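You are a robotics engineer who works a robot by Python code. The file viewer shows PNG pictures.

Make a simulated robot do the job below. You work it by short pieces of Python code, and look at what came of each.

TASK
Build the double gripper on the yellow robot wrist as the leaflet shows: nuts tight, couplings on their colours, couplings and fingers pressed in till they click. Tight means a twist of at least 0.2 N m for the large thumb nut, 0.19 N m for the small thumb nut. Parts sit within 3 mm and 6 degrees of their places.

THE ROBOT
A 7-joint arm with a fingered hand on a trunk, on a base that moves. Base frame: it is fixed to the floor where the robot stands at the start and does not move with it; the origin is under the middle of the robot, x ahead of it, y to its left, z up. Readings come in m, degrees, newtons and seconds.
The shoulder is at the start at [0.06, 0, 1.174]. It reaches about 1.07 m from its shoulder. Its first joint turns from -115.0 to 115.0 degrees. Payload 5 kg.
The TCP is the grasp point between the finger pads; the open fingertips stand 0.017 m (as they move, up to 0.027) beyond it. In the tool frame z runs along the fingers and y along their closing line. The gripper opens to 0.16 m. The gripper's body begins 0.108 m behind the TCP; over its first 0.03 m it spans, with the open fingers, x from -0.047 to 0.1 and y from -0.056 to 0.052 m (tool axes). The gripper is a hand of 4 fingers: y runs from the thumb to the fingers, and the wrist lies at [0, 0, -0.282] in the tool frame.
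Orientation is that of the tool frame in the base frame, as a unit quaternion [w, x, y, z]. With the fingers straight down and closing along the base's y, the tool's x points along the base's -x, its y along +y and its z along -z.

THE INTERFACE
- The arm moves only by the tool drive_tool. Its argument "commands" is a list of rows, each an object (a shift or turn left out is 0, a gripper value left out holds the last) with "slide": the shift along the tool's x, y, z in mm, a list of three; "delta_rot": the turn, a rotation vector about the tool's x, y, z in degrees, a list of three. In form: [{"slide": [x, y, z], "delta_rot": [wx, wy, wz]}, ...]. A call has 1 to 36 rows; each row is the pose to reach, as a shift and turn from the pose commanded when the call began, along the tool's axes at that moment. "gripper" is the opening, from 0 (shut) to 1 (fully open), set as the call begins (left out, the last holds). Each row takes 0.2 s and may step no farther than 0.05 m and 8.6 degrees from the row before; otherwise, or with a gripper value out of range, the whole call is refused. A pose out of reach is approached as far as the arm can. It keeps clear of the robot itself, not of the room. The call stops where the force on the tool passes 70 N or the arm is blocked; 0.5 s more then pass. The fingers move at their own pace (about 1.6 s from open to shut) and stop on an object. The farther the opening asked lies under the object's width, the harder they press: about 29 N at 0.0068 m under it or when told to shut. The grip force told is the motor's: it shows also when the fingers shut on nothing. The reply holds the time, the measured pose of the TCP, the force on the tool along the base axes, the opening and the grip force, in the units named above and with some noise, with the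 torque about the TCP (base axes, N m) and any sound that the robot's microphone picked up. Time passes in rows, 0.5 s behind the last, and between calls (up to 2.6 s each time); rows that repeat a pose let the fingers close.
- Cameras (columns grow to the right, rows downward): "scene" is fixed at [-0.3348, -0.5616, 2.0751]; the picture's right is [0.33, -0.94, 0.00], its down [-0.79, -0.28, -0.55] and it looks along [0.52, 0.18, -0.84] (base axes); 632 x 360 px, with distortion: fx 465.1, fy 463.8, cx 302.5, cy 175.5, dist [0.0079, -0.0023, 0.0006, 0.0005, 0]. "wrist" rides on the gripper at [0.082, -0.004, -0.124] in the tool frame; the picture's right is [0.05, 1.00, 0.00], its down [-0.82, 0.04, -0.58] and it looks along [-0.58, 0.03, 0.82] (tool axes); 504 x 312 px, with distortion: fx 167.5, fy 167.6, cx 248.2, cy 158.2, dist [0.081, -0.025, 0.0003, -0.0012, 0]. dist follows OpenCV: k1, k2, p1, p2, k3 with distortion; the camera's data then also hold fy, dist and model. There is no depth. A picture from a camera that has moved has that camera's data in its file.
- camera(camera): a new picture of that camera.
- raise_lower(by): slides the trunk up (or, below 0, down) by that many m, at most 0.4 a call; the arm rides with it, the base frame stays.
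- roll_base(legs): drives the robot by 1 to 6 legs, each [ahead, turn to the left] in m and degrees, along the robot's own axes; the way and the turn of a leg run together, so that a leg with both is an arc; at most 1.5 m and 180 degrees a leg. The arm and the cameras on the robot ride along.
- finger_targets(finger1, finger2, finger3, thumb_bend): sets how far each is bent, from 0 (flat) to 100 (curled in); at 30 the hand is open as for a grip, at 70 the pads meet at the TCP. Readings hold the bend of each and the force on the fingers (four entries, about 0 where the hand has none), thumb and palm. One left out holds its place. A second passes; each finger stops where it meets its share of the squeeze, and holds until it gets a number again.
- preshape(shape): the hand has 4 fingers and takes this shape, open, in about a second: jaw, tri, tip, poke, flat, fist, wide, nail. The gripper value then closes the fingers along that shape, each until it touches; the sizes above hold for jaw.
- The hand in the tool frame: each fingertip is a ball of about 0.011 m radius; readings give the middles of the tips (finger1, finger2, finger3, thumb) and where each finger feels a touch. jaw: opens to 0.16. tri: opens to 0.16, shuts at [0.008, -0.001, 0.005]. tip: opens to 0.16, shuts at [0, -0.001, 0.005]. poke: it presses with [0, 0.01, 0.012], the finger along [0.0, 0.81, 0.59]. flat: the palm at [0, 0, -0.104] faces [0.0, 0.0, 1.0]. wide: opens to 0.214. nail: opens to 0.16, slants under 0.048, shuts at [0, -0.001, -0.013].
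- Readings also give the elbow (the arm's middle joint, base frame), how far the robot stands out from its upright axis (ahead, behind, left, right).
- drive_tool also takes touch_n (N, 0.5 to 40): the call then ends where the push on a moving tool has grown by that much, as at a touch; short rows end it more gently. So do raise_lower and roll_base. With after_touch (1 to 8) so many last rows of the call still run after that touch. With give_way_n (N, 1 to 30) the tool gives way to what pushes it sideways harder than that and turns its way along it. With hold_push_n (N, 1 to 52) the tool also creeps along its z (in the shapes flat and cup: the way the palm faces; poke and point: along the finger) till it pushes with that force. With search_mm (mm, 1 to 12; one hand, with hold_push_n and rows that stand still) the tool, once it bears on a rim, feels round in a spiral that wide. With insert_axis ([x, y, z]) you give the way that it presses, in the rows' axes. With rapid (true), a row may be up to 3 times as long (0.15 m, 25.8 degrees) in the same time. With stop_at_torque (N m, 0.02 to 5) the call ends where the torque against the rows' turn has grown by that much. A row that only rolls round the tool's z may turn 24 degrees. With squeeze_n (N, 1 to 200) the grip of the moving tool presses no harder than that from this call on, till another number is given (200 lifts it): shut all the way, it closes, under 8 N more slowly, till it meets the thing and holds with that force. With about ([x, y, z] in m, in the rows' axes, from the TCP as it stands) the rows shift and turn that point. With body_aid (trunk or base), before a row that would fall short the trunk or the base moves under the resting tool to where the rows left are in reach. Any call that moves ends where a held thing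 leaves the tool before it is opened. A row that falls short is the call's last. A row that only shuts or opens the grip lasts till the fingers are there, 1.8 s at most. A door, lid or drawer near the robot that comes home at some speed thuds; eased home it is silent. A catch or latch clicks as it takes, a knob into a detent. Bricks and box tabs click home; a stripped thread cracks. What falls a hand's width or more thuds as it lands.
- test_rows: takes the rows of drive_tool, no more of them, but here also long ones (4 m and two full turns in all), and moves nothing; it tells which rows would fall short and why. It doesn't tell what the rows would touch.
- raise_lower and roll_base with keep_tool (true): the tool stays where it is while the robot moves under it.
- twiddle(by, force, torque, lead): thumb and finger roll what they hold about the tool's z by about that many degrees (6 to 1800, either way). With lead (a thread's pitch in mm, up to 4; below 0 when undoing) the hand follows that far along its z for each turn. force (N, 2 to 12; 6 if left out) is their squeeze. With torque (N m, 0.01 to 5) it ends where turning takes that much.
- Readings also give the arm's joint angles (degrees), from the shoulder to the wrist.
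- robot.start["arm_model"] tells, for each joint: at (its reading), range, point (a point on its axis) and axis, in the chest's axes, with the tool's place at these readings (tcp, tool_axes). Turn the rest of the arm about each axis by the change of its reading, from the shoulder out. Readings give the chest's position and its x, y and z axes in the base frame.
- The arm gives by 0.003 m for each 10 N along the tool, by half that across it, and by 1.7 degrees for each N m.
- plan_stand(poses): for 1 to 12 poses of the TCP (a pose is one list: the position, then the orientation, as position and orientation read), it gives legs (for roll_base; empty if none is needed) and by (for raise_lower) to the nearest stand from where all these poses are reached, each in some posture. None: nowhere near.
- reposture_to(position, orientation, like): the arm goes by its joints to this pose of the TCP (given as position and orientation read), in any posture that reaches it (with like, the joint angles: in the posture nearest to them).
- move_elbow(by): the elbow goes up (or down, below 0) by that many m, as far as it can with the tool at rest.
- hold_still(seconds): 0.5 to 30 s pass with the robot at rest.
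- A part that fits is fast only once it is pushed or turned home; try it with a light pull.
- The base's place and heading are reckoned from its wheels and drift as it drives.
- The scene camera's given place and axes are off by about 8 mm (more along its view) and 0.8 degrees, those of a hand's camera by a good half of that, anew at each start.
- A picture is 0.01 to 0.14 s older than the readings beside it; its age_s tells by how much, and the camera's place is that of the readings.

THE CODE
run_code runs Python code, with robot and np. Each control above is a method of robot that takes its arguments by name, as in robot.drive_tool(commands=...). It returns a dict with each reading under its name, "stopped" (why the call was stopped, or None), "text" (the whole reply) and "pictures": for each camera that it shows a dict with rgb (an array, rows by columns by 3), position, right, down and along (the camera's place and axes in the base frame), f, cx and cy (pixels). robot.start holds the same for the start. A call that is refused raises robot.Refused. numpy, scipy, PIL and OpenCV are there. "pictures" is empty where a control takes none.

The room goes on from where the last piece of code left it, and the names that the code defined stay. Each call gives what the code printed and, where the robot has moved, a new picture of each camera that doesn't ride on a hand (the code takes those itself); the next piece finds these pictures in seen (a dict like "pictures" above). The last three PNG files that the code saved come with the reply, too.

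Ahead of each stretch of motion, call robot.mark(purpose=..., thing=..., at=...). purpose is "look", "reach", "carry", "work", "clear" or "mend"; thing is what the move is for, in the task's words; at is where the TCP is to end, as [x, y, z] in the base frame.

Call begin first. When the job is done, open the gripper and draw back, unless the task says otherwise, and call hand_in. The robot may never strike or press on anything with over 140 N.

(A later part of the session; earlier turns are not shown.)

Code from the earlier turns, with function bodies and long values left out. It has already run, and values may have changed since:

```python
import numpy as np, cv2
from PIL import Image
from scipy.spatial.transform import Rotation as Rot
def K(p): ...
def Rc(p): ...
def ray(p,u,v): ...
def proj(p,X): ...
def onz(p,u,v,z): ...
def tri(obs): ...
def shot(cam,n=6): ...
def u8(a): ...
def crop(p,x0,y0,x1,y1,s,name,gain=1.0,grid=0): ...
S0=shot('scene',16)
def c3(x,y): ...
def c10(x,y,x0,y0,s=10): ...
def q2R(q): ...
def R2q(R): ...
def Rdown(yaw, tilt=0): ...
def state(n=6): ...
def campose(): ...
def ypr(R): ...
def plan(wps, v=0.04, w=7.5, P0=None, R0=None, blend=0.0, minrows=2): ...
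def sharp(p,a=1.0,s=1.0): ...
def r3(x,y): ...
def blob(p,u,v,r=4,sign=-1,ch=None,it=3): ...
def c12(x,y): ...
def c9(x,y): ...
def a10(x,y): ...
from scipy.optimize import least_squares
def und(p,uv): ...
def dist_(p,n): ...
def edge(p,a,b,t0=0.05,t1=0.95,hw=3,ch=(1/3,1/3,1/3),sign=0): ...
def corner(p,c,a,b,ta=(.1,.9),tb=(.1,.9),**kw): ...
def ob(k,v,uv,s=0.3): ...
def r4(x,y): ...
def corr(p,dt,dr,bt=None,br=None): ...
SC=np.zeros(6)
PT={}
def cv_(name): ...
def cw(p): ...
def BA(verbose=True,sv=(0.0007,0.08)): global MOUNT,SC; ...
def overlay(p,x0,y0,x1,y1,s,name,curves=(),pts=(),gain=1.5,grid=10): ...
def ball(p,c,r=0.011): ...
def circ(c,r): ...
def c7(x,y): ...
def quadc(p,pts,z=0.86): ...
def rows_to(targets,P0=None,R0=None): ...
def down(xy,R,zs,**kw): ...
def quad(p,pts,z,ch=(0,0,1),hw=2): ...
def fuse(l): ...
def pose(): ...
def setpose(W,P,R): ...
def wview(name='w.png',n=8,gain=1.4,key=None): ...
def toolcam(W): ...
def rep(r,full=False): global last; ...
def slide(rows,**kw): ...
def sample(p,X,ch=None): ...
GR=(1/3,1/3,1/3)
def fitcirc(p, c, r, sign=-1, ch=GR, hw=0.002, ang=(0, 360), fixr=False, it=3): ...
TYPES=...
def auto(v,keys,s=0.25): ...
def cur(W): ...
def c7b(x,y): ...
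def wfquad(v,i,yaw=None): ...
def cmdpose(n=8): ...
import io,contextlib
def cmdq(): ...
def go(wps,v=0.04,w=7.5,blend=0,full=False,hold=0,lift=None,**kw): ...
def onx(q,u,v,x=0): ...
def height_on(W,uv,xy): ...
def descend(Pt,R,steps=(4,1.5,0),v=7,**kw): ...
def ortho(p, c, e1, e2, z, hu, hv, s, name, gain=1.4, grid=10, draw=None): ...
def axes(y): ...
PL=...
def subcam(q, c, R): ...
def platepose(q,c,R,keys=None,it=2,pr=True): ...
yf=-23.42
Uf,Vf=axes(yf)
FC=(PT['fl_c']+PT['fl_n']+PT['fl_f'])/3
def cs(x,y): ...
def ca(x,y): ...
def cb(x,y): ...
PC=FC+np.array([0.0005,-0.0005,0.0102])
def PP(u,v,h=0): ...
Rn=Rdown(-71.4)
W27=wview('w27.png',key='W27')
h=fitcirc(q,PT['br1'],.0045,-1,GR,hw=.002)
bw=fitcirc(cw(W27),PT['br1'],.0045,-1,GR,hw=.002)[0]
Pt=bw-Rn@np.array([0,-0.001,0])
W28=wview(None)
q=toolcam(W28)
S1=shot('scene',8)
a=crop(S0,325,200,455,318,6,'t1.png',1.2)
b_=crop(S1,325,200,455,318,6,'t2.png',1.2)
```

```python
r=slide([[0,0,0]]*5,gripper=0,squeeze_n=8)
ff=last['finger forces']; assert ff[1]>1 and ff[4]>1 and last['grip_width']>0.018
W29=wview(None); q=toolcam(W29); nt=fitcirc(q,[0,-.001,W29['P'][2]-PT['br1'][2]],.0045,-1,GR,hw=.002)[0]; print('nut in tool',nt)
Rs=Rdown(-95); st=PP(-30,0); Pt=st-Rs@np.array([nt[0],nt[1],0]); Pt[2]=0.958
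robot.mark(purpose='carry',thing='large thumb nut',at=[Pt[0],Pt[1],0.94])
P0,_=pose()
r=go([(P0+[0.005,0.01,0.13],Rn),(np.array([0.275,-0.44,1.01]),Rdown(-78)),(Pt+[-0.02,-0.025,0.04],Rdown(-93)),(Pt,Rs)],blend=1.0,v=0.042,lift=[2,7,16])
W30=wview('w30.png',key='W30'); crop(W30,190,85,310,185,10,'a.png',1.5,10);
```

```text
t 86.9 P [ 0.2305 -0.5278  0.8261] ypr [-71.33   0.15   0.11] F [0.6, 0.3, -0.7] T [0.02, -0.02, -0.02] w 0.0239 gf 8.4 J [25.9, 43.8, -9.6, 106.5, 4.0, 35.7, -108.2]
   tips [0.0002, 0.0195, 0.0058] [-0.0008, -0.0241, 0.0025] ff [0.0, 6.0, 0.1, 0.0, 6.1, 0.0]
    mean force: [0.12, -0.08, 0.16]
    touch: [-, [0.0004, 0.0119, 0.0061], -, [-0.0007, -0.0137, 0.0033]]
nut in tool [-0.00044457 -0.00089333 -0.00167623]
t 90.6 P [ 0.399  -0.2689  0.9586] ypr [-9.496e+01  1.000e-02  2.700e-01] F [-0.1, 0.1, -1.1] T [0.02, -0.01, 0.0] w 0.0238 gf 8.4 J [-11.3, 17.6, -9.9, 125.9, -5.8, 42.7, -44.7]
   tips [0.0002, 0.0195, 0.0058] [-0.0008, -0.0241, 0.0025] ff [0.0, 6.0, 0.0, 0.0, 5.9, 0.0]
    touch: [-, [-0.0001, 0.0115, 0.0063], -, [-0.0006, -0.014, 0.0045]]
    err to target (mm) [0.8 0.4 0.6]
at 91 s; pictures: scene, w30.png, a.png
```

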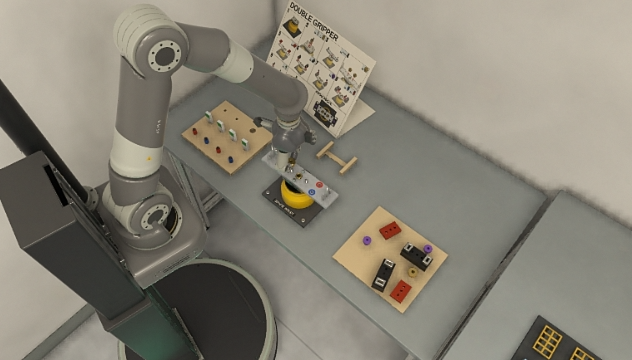

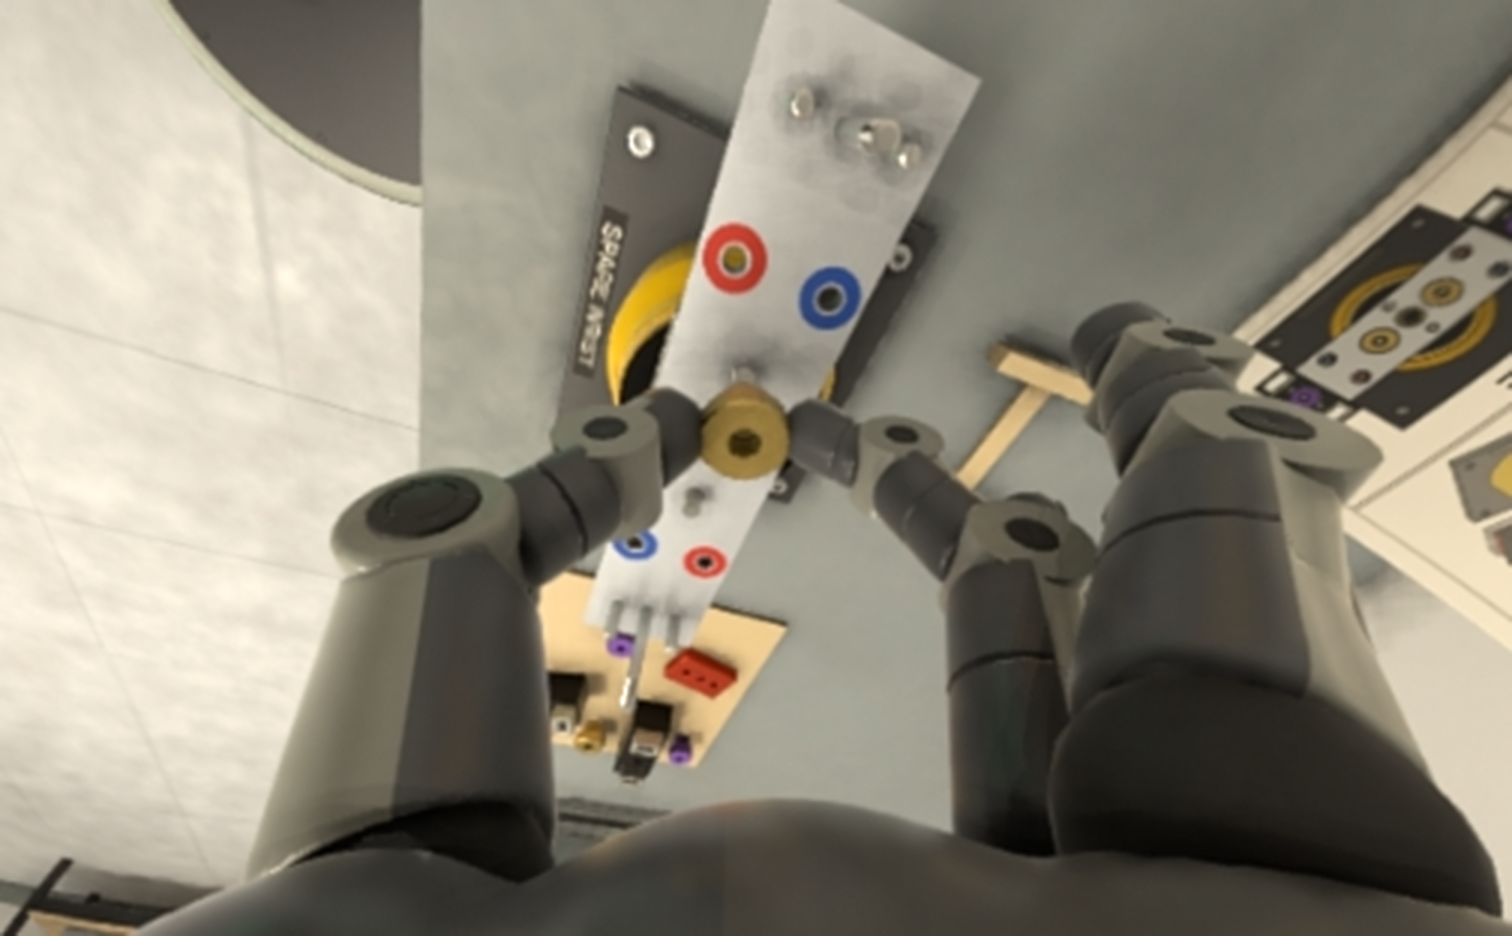

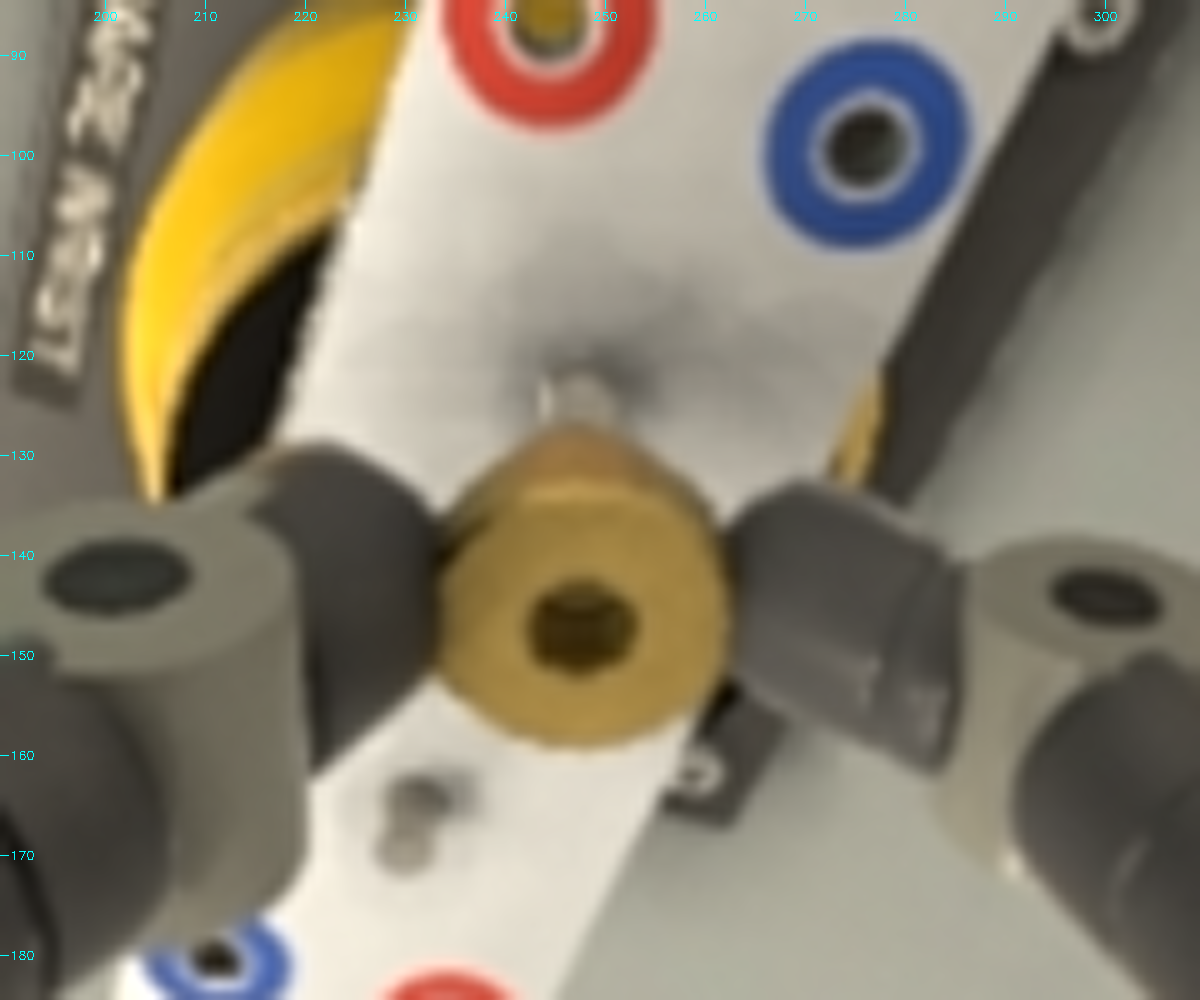

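```python
def plate_shift(W,keys,pr=True):
    # how far the plate is seen from its mapped place, in this view's pose frame
    q=cw(W); ds=[];ws=[]
    for k in keys:
        a,b,r_=PL[k]; c0=PP(a,b); c,rr,e=fitcirc(q,c0,r_,*TYPES[k][1:],hw=.003); c,rr,e=fitcirc(q,c,rr,*TYPES[k][1:],hw=.0015)
        ds.append(c-c0); ws.append(1/np.linalg.norm(c-q['position'])**4/max(e,.2)**2)
        if pr: print('   ',k,((c-c0)*1e3).round(1)[:2],round(rr*1e3,1),round(e,2))
    d=np.average(ds,0,ws); print('plate shift',(d*1e3).round(1)); return d
d=plate_shift(W30,['redL','blueL','redR'])
q=toolcam(W30); nt=fitcirc(q,nt,.0045,-1,GR,hw=.002)[0]; print('nut in tool',nt,'stud in tool',W30['R'].T@(PP(-30,0)+d-W30['P']))
cmdpose();
```

```text
redL [ 0.8 -0.8] 10.2 0.27
    blueL [ 0.8 -1. ] 10.1 0.28
    redR [ 0.3 -1.6] 10.3 0.54
plate shift [ 0.8 -0.9  0. ]
nut in tool [-0.00050601 -0.00086334 -0.00167623] stud in tool [-0.00174382 -0.00101965  0.0480851 ]
cmd [ 0.3979 -0.269   0.9577] [-94.95  -0.     0.17] rms 0.26 meas-cmd (tool, mm) [ 0.3  1.1 -0.9] tips [[-0.0001, 0.0199, 0.006], [-0.0, -0.0239, 0.0027]]
at 91 s; pictures: scene
```

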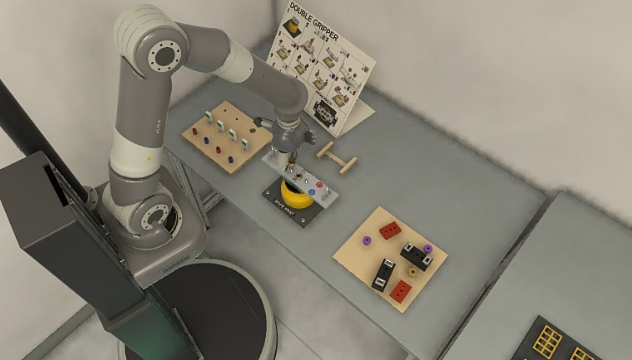

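```python
r=slide([[-1.1,-0.1,z] for z in [4,9,13,15]+list(np.arange(16,30.1,1.0))],touch_n=2)
W31=wview(None); crop(W31,190,95,310,185,11,'a.png',1.5,10)
q=toolcam(W31); print('nut in tool',fitcirc(q,nt,.0045,-1,GR,hw=.002)); d=plate_shift(W31,['redL','blueL'],False); print('stud in tool',W31['R'].T@(PP(-30,0)+d-W31['P']))
```

```text
t 93.8 P [ 0.3991 -0.2699  0.9357] ypr [-94.94   0.14   0.29] F [-1.9, 2.8, -2.2] T [0.01, -0.05, -0.03] w 0.0237 gf 7.2 J [-10.5, 20.4, -9.2, 126.4, -3.7, 38.8, -44.7]
   tips [0.0002, 0.0195, 0.0058] [0.0003, -0.0254, 0.0038] ff [0.1, 5.7, 0.1, 0.0, 7.4, 0.1]
    touch: [-, [0.0002, 0.0116, 0.0063], -, [0.0002, -0.0139, 0.0038]]
    stopped in row 13: the force on the tool changed by as much as was asked; the commanded pose now lies on the row's line, as far along as the tool got
nut in tool (array([ 0.00016155, -0.00129943, -0.00167623]), np.float64(0.0048483570259934584), 0.21555471633085474)
plate shift [ 0.8 -1.3  0. ]
stud in tool [-0.00118646 -0.00099292  0.0252232 ]
at 94 s; pictures: scene, a.png
```

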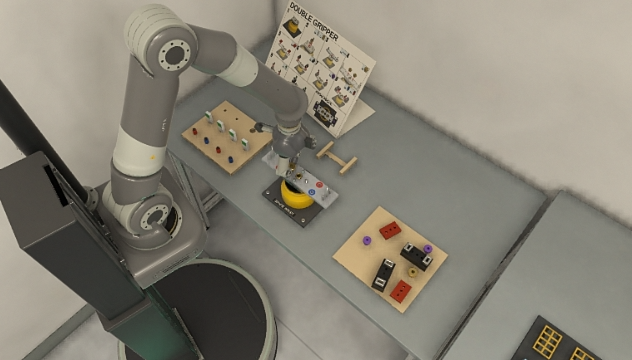

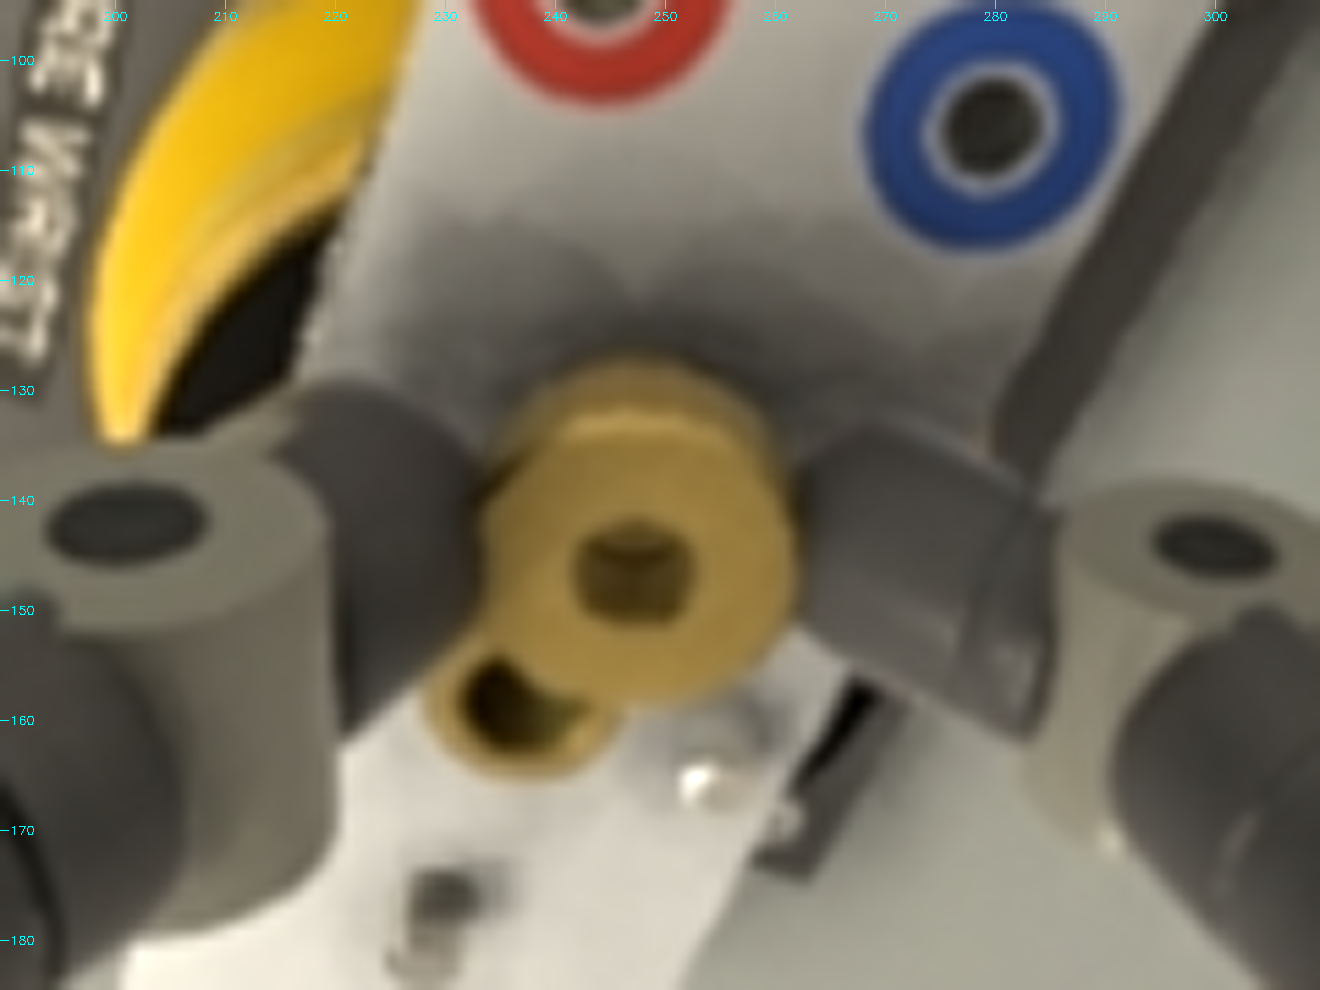

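```python
robot.mark(purpose='work',thing='large thumb nut',at=[0.399,-0.270,0.930])
r=rep(robot.twiddle(by=1800,force=8,torque=0.28,lead=1.25),True)
W32=wview(None); crop(W32,190,95,310,185,11,'a.png',1.5,10); print(pose()[0],ypr(pose()[1]))
```

```text
time: 153.7
position: [0.3965, -0.2688, 0.933]
orientation: [0.005, 0.336, 0.942, -0.006]
ft_force: [0.4, 0.4, 0.1]
mean force: [0.07, 0.02, -0.09]
ft_torque: [0.03, 0.02, -0.02]
grip_width: 0.0799
grip_force: 0.1
shape: tip
bend: [1.0, 50.0, 2.0, 50.0]
finger forces: [0.0, 0.0, 0.1, 0.0, 0.1, 0.0]
fingertips: [[0.0301, 0.1245, -0.0154], [-0.0006, 0.0499, 0.0059], [-0.0301, 0.1241, -0.0151], [-0.0002, -0.0525, 0.0037]]
joint angles: [-66.6, 92.0, -96.9, 127.1, 48.1, 118.0, 172.9]
elbow: [0.4021, 0.1279, 1.1654]
trunk travel left (down, up): [-0.785, 0.205]
robot x, y, heading: [-0.0026, -0.001, -36.1]
stands out: [0.539, 0.302, 0.415, 0.345]
chest position: [-0.001, 0.0005, 1.1755]
chest axes: [[0.8069, -0.5906, -0.0001], [0.5906, 0.8069, -0.0002], [0.0001, 0.0001, 1.0]]
fingers rolled: 650.0
strokes: 6
[ 0.39740082 -0.26894627  0.93280378] [-39.27  -0.79  -0.47]
at 154 s; pictures: scene, a.png
```

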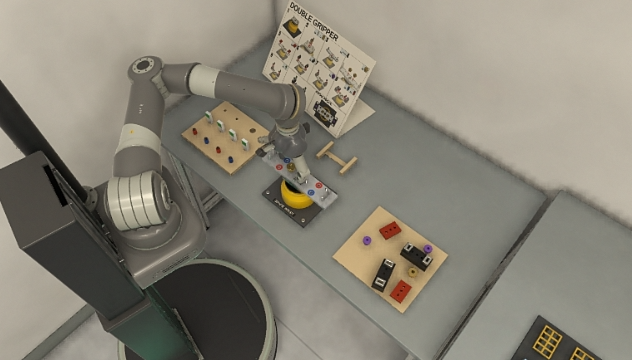

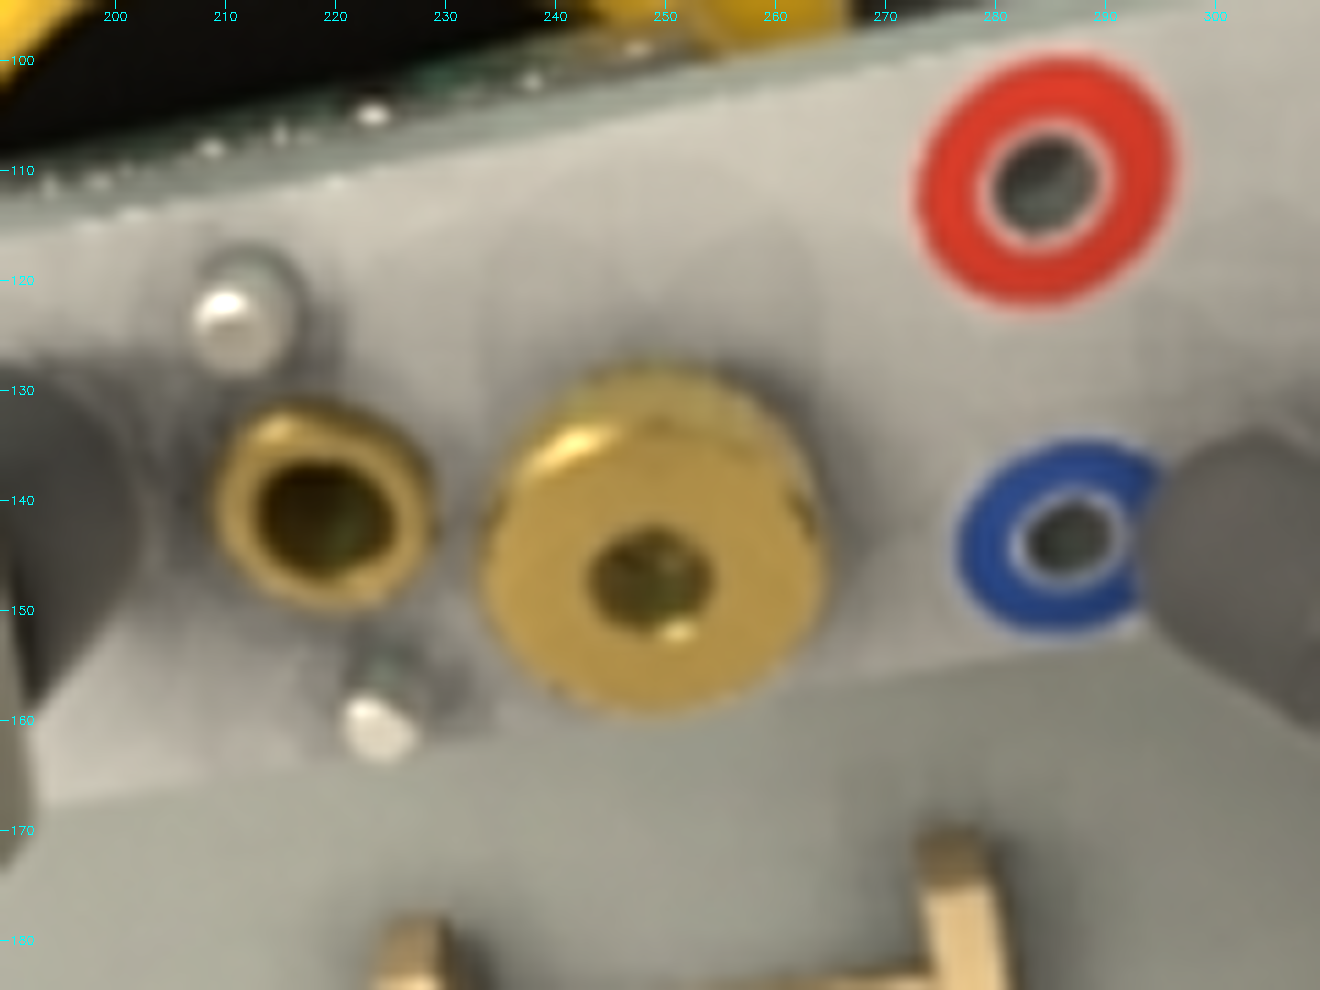

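```python
Image.fromarray(u8(W32['rgb']*1.4)).resize((1512,936),Image.LANCZOS).save('w32.png')
d=plate_shift(W32,['redL','blueR'])
q=cw(W32)
for h in (23,24,25,26): print(h,((fitcirc(q,PP(-30,0,h)+d,.0046,-1,GR,hw=.002)[0]-PP(-30,0,h)-d)*1e3).round(1))
for k in ('scNL','scNR'):
    c,rr,e=fitcirc(q,PT[k],.0055,1,GR,hw=.003); print(k,((c-PT[k])*1e3).round(1),rr,e)
S2=shot('scene',8); crop(S2,170,80,400,240,6,'a.png',1.2)
cmdpose()
rows=[{'slide':[0,0,-z]} for z in(10,30,60)]+[{'slide':[0,0,-60],'delta_rot':np.degrees(Rot.from_euler('z',-a,degrees=True).as_rotvec()).tolist()} for a in range(24,330,24)]
print(robot.test_rows(commands=rows)['text'])
```

```text
    redL [ 2.3 -0.1] 10.2 0.25
    blueR [-2.1  1.2] 9.8 0.38
plate shift [1.6 0.1 0. ]
23 [-0.9 -0.   0. ]
24 [-1.4  0.4  0. ]
25 [-1.9  0.7  0. ]
26 [-2.4  1.1  0. ]
scNL [0.3 0.4 0. ] 0.005213288591577795 0.35208574717514135
scNR [0.3 0.2 0. ] 0.005369967814398345 0.22644607291038202
cmd [ 0.3963 -0.27    0.9326] [-39.37  -0.86  -0.37] rms 0.28 meas-cmd (tool, mm) [-0.2  1.5 -0.2] tips [[0.0001, 0.0501, 0.006], [0.0002, -0.0529, 0.0039]]
would fall short: row 11, 12, 13, 14, 15, 16 (row 11: the arm would meet the robot's body; short by 0.0 m and 134.0 degrees; another posture of the arm reaches the last pose; with body_aid the robot looks for a place from which the rows are in reach)
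fingertips at the last pose, as now bent (base frame): [[0.519, -0.233, 1.008], [0.446, -0.267, 0.987], [0.521, -0.293, 1.009], [0.343, -0.272, 0.988]]
at 154 s; pictures: scene, w32.png, a.png
```

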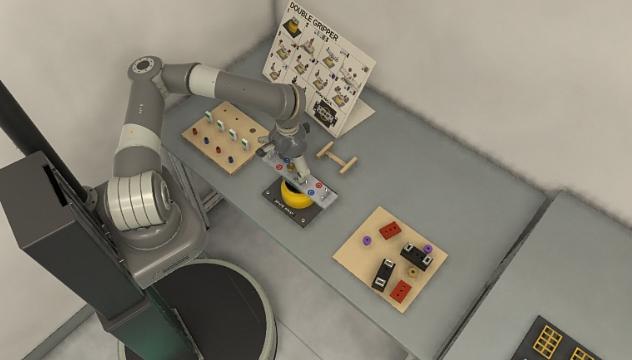

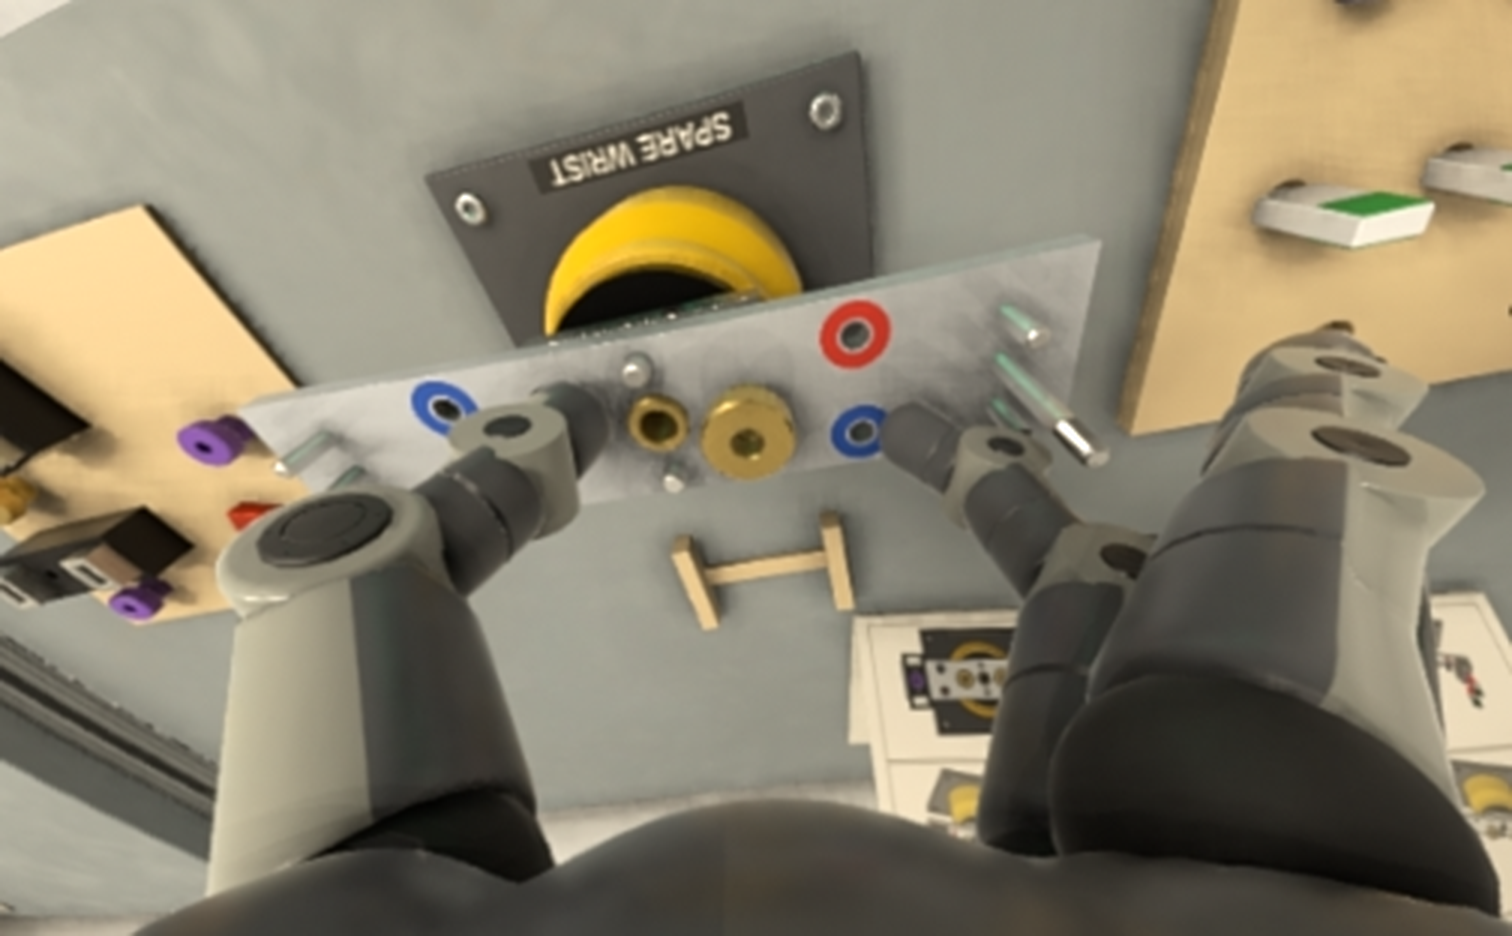

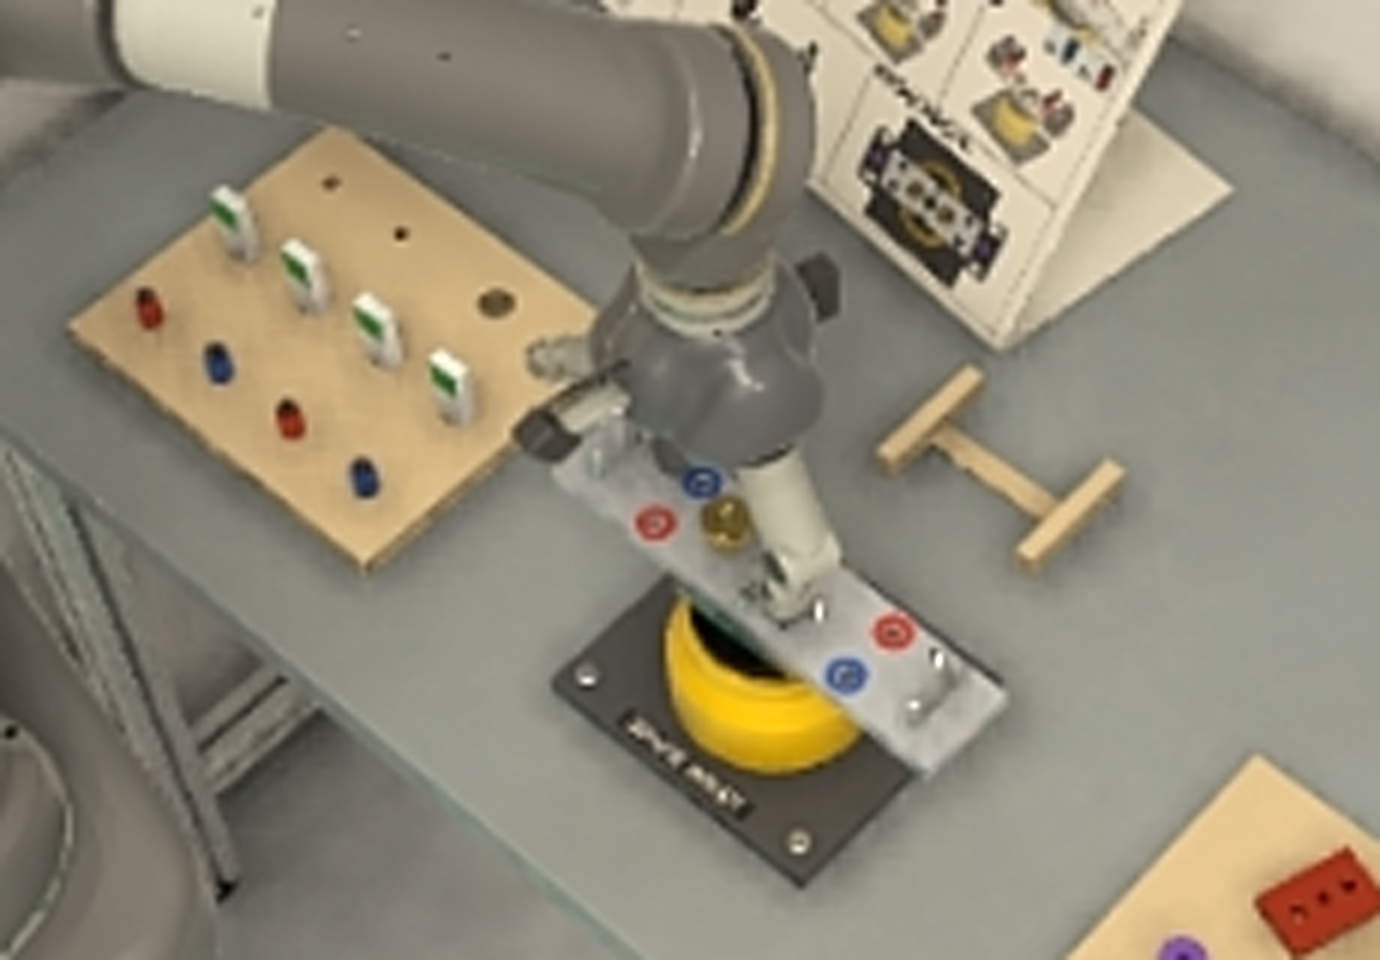

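```python
st=PP(-30,0); robot.mark(purpose='mend',thing='large thumb nut',at=[st[0],st[1],0.935])
P0,R0=cmdq()
r=go([(P0+[0,0,0.14],R0)],v=0.04,gripper=0.22)
Rs=Rdown(yf-90+40)
r=rep(robot.reposture_to(position=[st[0],st[1],1.06],orientation=[float(x) for x in R2q(Rs)],like=[-9,8,-8,120,-10,58,-68]))
print(last['elbow'],last['robot x, y, heading'],last['chest position'])
W33=wview('w33.png',key='W33')
```

```text
t 155.4 P [ 0.3972 -0.2691  1.0723] ypr [-39.27  -0.83  -0.47] F [-0.2, 0.8, 0.5] T [0.01, 0.04, 0.0] w 0.0363 gf 0.0 J [-63.5, 84.3, -113.6, 120.8, 22.9, 134.5, 162.1]
   tips [0.0004, 0.0273, 0.0067] [-0.0002, -0.0311, 0.004] ff [0.0, 0.0, 0.0, 0.0, 0.0, 0.0]
    err to target (mm) [ 0.9  0.9 -0.3]
t 162.2 P [ 0.3981 -0.2679  1.0598] ypr [-7.309e+01 -4.000e-02  1.100e-01] F [0.1, 0.3, 0.8] T [0.0, 0.02, -0.02] w 0.0356 gf 0.1 J [-15.3, 7.4, -13.7, 121.1, -14.0, 60.3, -69.0]
   tips [-0.0004, 0.028, 0.0053] [-0.0002, -0.0311, 0.004] ff [0.0, 0.0, 0.0, 0.0, 0.0, 0.1]
[0.1292, -0.0753, 1.5556] [-0.0026, -0.001, -36.1] [-0.0008, 0.0008, 1.1752]
at 162 s; pictures: scene, w33.png
```

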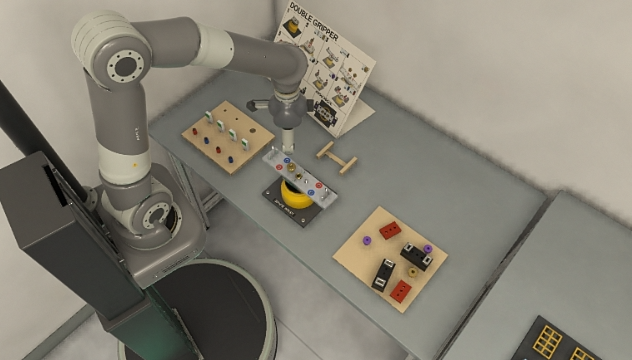

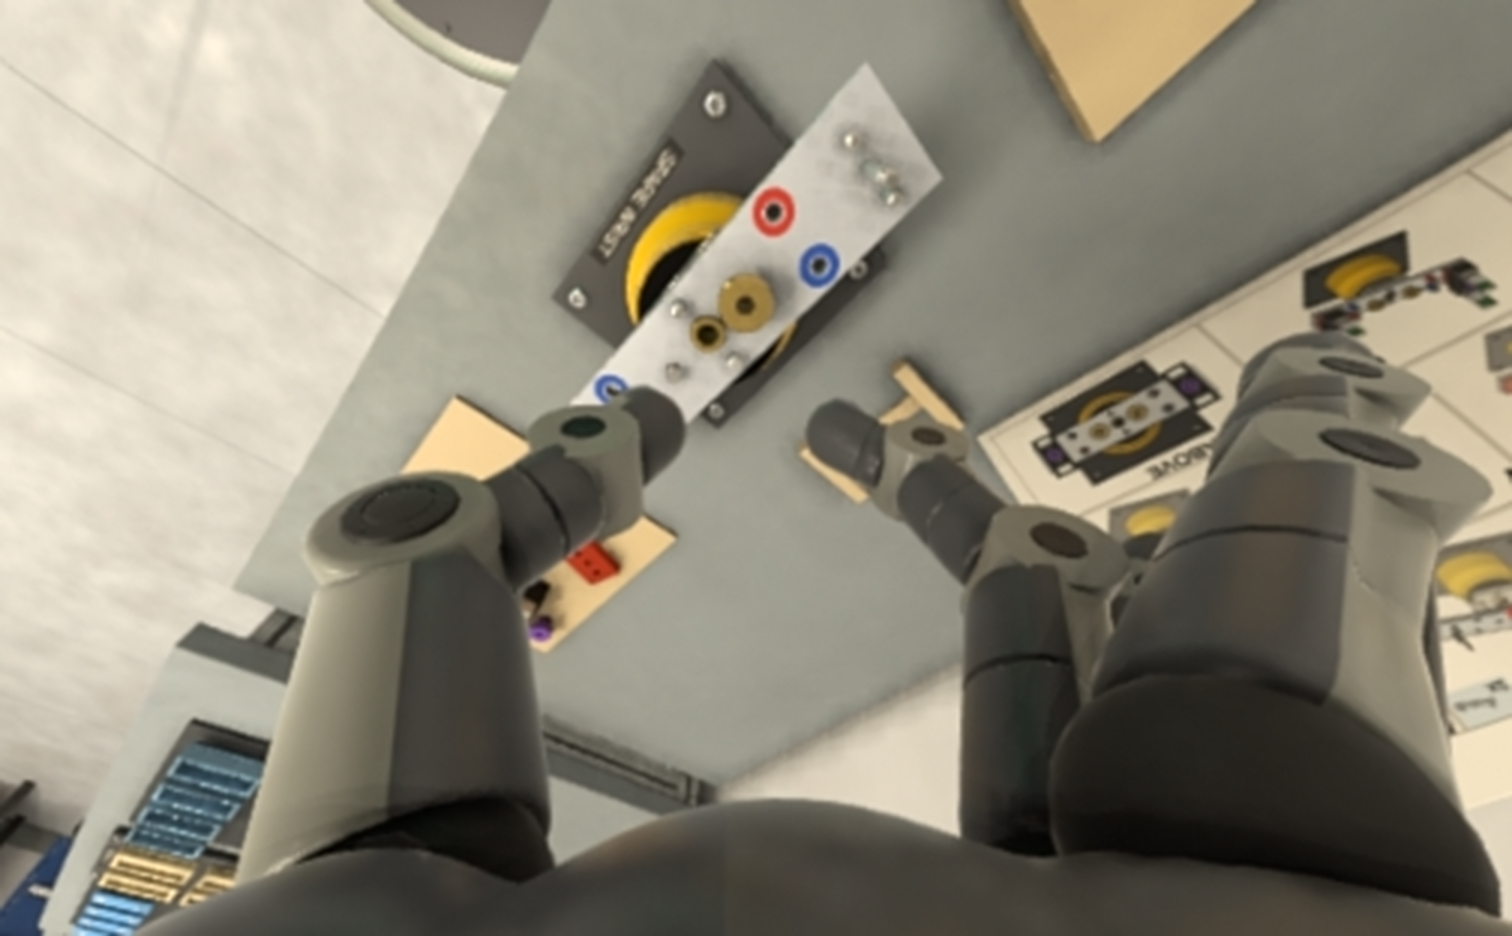

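```python
def quietBA(**kw):
    f=io.StringIO()
    with contextlib.redirect_stdout(f): BA(**kw)
    ls=f.getvalue().split('\n'); print(ls[0]); return ls
q=cw(W33)
for k in ('scNL','scNR','scBR'):
    c,rr,e=fitcirc(q,PT[k],.0055,1,GR,hw=.003); print(k,((c-PT[k])*1e3).round(1),round(rr,4),round(e,2))
c=onz(q,*corner(W33,c3(1097,142),c3(1255,3),c3(1028,3),ch=(1,0,0),hw=2),PT['tL_FR'][2]); print('tLFR',((c-PT['tL_FR'])*1e3).round(1))
c=onz(q,*corner(W33,c3(457,396),c3(403,470),c3(528,440),ch=(1,0,0),hw=2),PT['tR_NL'][2]); print('tRNL',((c-PT['tR_NL'])*1e3).round(1))
def plate_edges(W,segs):
    q=cw(W); out=[]
    for (u0,u1,v_) in segs:
        a=proj(q,PP(u0,v_))[0]; b=proj(q,PP(u1,v_))[0]; l=edge(W,a,b,hw=4,sign=0)
        ps=[]
        for p_ in (a,b):
            n=und(W,[p_])[0]; n=n-l[:2]*(l@[n[0],n[1],1])/(l[:2]@l[:2]); X=onz(q,*dist_(W,n)[0],PC[2])-PC; ps.append((X@Uf*1e3,X@Vf*1e3))
        ps=np.array(ps); print('edge',ps.round(1).tolist(),'angle',np.degrees(np.arctan2(*(ps[1]-ps[0])[::-1])).round(2))
plate_edges(W33,[(-125,60,29),(-125,60,-29)])
d=plate_shift(W33,['redL','blueL'])
print('sleeve',((fitcirc(q,PP(0,0,3),.006,-1,GR,hw=.002)[0]-PP(0,0,3))*1e3).round(1))
n33=fitcirc(q,PP(-30,0,24),.0046,-1,GR,hw=.002)[0]; print('nut',((n33-PP(-30,0,24))*1e3).round(1))
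n32=fitcirc(cw(W32),PP(-30,0,24),.0046,-1,GR,hw=.002)[0]
X,e=tri([(q,*proj(q,n33)[0]),(cw(W32),*proj(cw(W32),n32)[0])]); print(X-PP(-30,0),e)
S3=shot('scene',8); qs=corr(S3,SC[:3],SC[3:])
for k in ('redL','blueL','redR','blueR'):
    a,b,r_=PL[k]; c=onz(qs,*blob(S3,*proj(qs,PP(a,b))[0],4.7,1,TYPES[k][2]),PC[2])-PC; print(k,round(c@Uf*1e3,1),round(c@Vf*1e3,1))
```

```text
scNL [0.1 1.8 0. ] 0.0055 0.29
scNR [-0.1  2.1  0. ] 0.0057 0.4
scBR [1.7 1.5 0. ] 0.006 0.42
tLFR [-0.1  1.8  0. ]
tRNL [0.3 1.8 0. ]
edge [[-125.3, 32.6], [59.6, 26.7]] angle -1.83
edge [[-125.5, -26.4], [59.6, -32.7]] angle -1.98
    redL [2.  1.2] 10.1 0.43
    blueL [1.6 0.1] 10.2 0.4
plate shift [1.8 0.7 0. ]
sleeve [-0.2  1.6  0. ]
nut [-0.1  2.3  0. ]
[-0.000399    0.00186405  0.02552516] [0.0008198955792070903, 0.0008198955792072444]
redL -66.3 -14.4
blueL -66.7 20.2
redR 65.9 15.7
blueR 64.9 -18.2
at 162 s; pictures: none, as the robot has not moved
```

```python
OFF=np.array([0.0001,0.0014,0]); PC=FC+np.array([0,0,0.0102])+OFF
Rv=Rdown(yf-90); Pt=PP(-110,3.6)-Rv@np.array([0,-0.0015,0]); Pt[2]=0.9555
robot.mark(purpose='mend',thing='cross plate',at=Pt.round(4).tolist())
r=go([(Pt+[0,0,0.045],Rv),(Pt,Rv)],v=0.025,blend=0.8,gripper=0.15)
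W34=wview('w34.png')
plate_edges(W34,[(-128,-122,29),(30,125,29),(30,125,-29)])
```

```text
t 164.6 P [ 0.4354 -0.1959  0.9558] ypr [-1.1346e+02 -1.1000e-01 -1.0000e-02] F [0.2, -0.1, 1.4] T [0.01, -0.04, 0.0] w 0.0242 gf 0.0 J [-24.6, 18.2, -12.1, 126.1, -4.7, 42.1, -15.6]
   tips [0.0, 0.0218, 0.0061] [-0.0005, -0.0247, 0.004] ff [0.0, 0.0, 0.0, 0.0, 0.1, 0.0]
    err to target (mm) [2.  0.4 0.3]
edge [[-127.9, 32.8], [-121.9, 33.2]] angle 3.33
edge [[29.9, 27.0], [125.1, 31.2]] angle 2.49
edge [[30.0, -29.6], [125.3, -32.9]] angle -1.99
at 165 s; pictures: scene, w34.png
```

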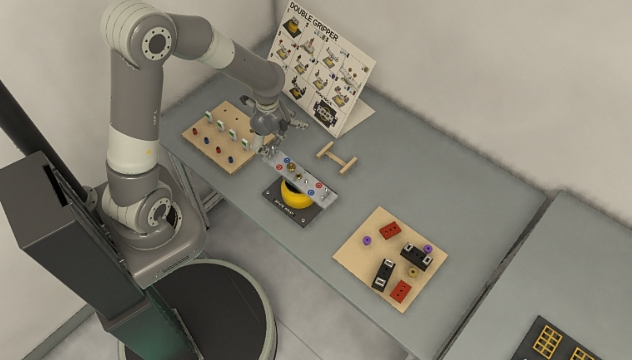

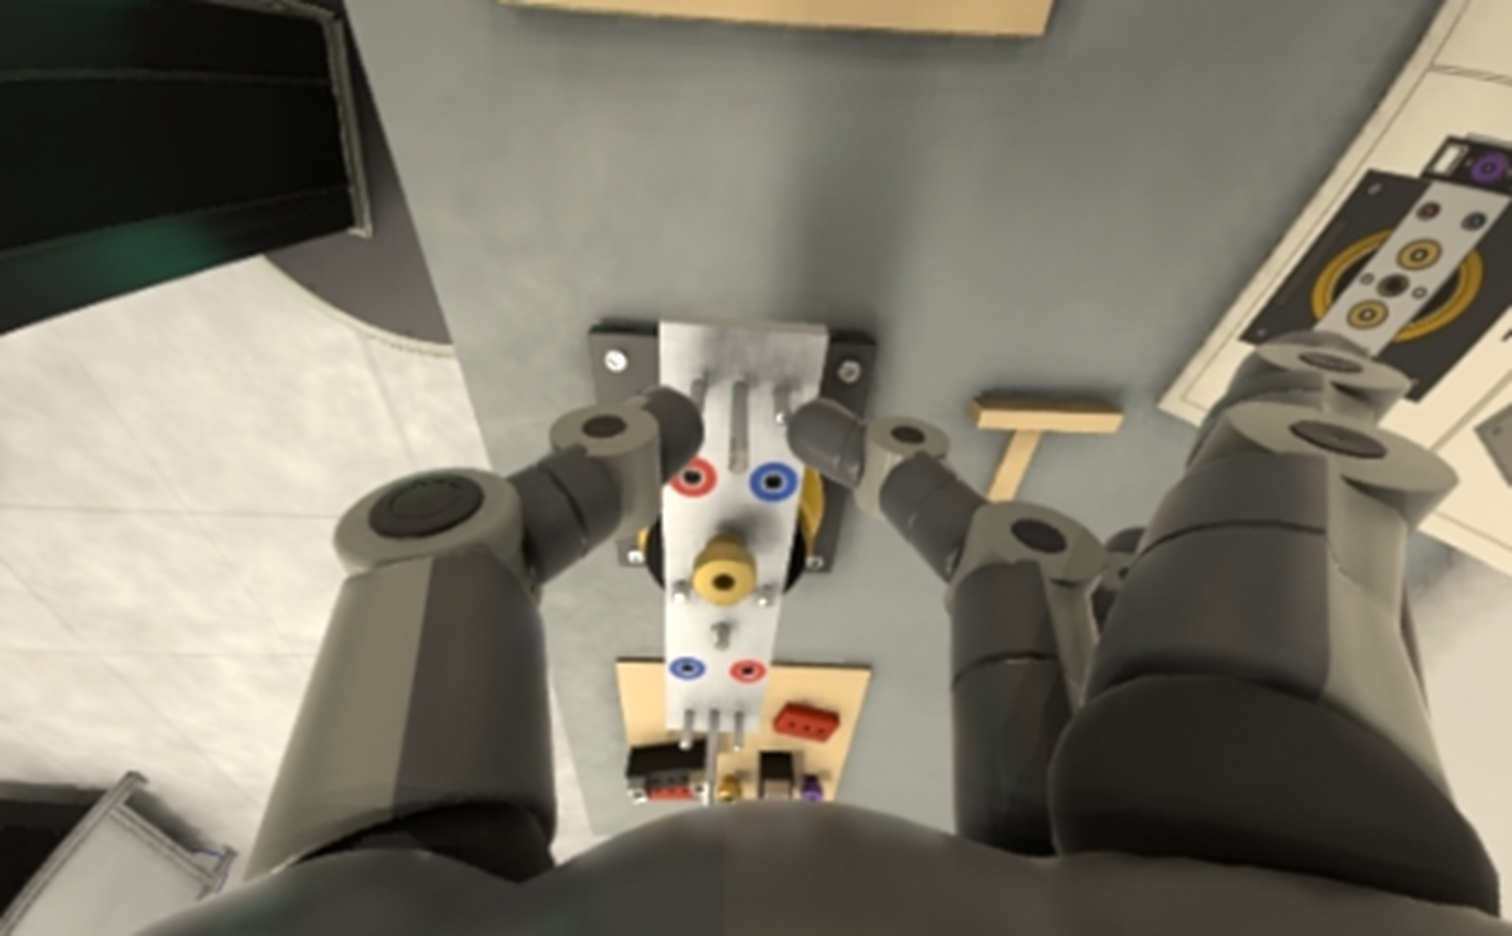

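```python
def plate2d(W,keys,guess=(0,0,0),pr=True,ang={}):
    q=cw(W); x=np.array(guess,float)
    for it in range(3):
        A=[];B=[];ws=[]
        for k in keys:
            a,b,r_=PL[k]; th=np.radians(x[2]); c0=PP(x[0]+a*np.cos(th)-b*np.sin(th),x[1]+a*np.sin(th)+b*np.cos(th))
            c,rr,e=fitcirc(q,c0,r_,*TYPES[k][1:],hw=.003 if it==0 else .0015,ang=ang.get(k,(0,360)),fixr=k in ang)
            A.append((a,b));B.append(((c-PC)@Uf*1e3,(c-PC)@Vf*1e3));ws.append(1/np.linalg.norm(c-q['position'])/max(e,.25))
        A=np.array(A,float);B=np.array(B);ws=np.array(ws)[:,None]/max(ws)
        f=lambda x:((A@np.array([[np.cos(np.radians(x[2])),np.sin(np.radians(x[2]))],[-np.sin(np.radians(x[2])),np.cos(np.radians(x[2]))]])+x[:2]-B)*ws).ravel()
        s=least_squares(f,x,loss='soft_l1',f_scale=.3); x=s.x
    if pr: print('plate u,v,yaw',x.round(2),'res',(s.fun.reshape(-1,2)/ws).round(1).tolist())
    return x
def PX(x,a,b,h=0):
    th=np.radians(x[2]); return PP(x[0]+a*np.cos(th)-b*np.sin(th),x[1]+a*np.sin(th)+b*np.cos(th),h)
px=plate2d(W34,['blueL','redR','blueR'],(0,0,-1.9)); s_t=W34['R'].T@(PX(px,-110,0)-W34['P']); print('stud in tool',s_t)
r=slide([[s_t[0]*1e3,(s_t[1]+.0015)*1e3,0]]*5,gripper=0,squeeze_n=4)
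W35=wview(None); px=plate2d(W35,['redR','blueR'],px); plate_edges(W35,[(30,125,-29)]); crop(W35,190,95,310,250,7,'a.png',1.3,10);
```

```text
plate u,v,yaw [ 2.71  0.87 -2.29] res [[0.2, -0.0], [-0.5, -0.2], [-0.5, 0.4]]
stud in tool [-0.00389125 -0.00147474  0.04534915]
t 166.1 P [ 0.4343 -0.199   0.9549] ypr [-1.1332e+02 -6.0000e-02  2.0000e-02] F [-0.3, 0.6, 0.8] T [0.0, 0.02, -0.02] w 0.0036 gf 3.9 J [-24.2, 18.1, -12.2, 126.3, -4.6, 42.0, -16.2]
   tips [0.0002, 0.0099, 0.0061] [-0.0006, -0.0163, 0.0044] ff [0.1, 1.8, 0.0, 0.0, 2.5, 0.0]
    mean force: [-0.39, 0.17, -0.01]
    touch: [-, [-0.0014, 0.0005, 0.0061], -, [-0.0012, -0.0048, 0.0048]]
plate u,v,yaw [ 0.95  0.37 -1.31] res [[-0.0, -0.1], [0.0, 0.1]]
edge [[30.0, -28.7], [125.2, -32.1]] angle -2.01
at 166 s; pictures: scene, a.png
```

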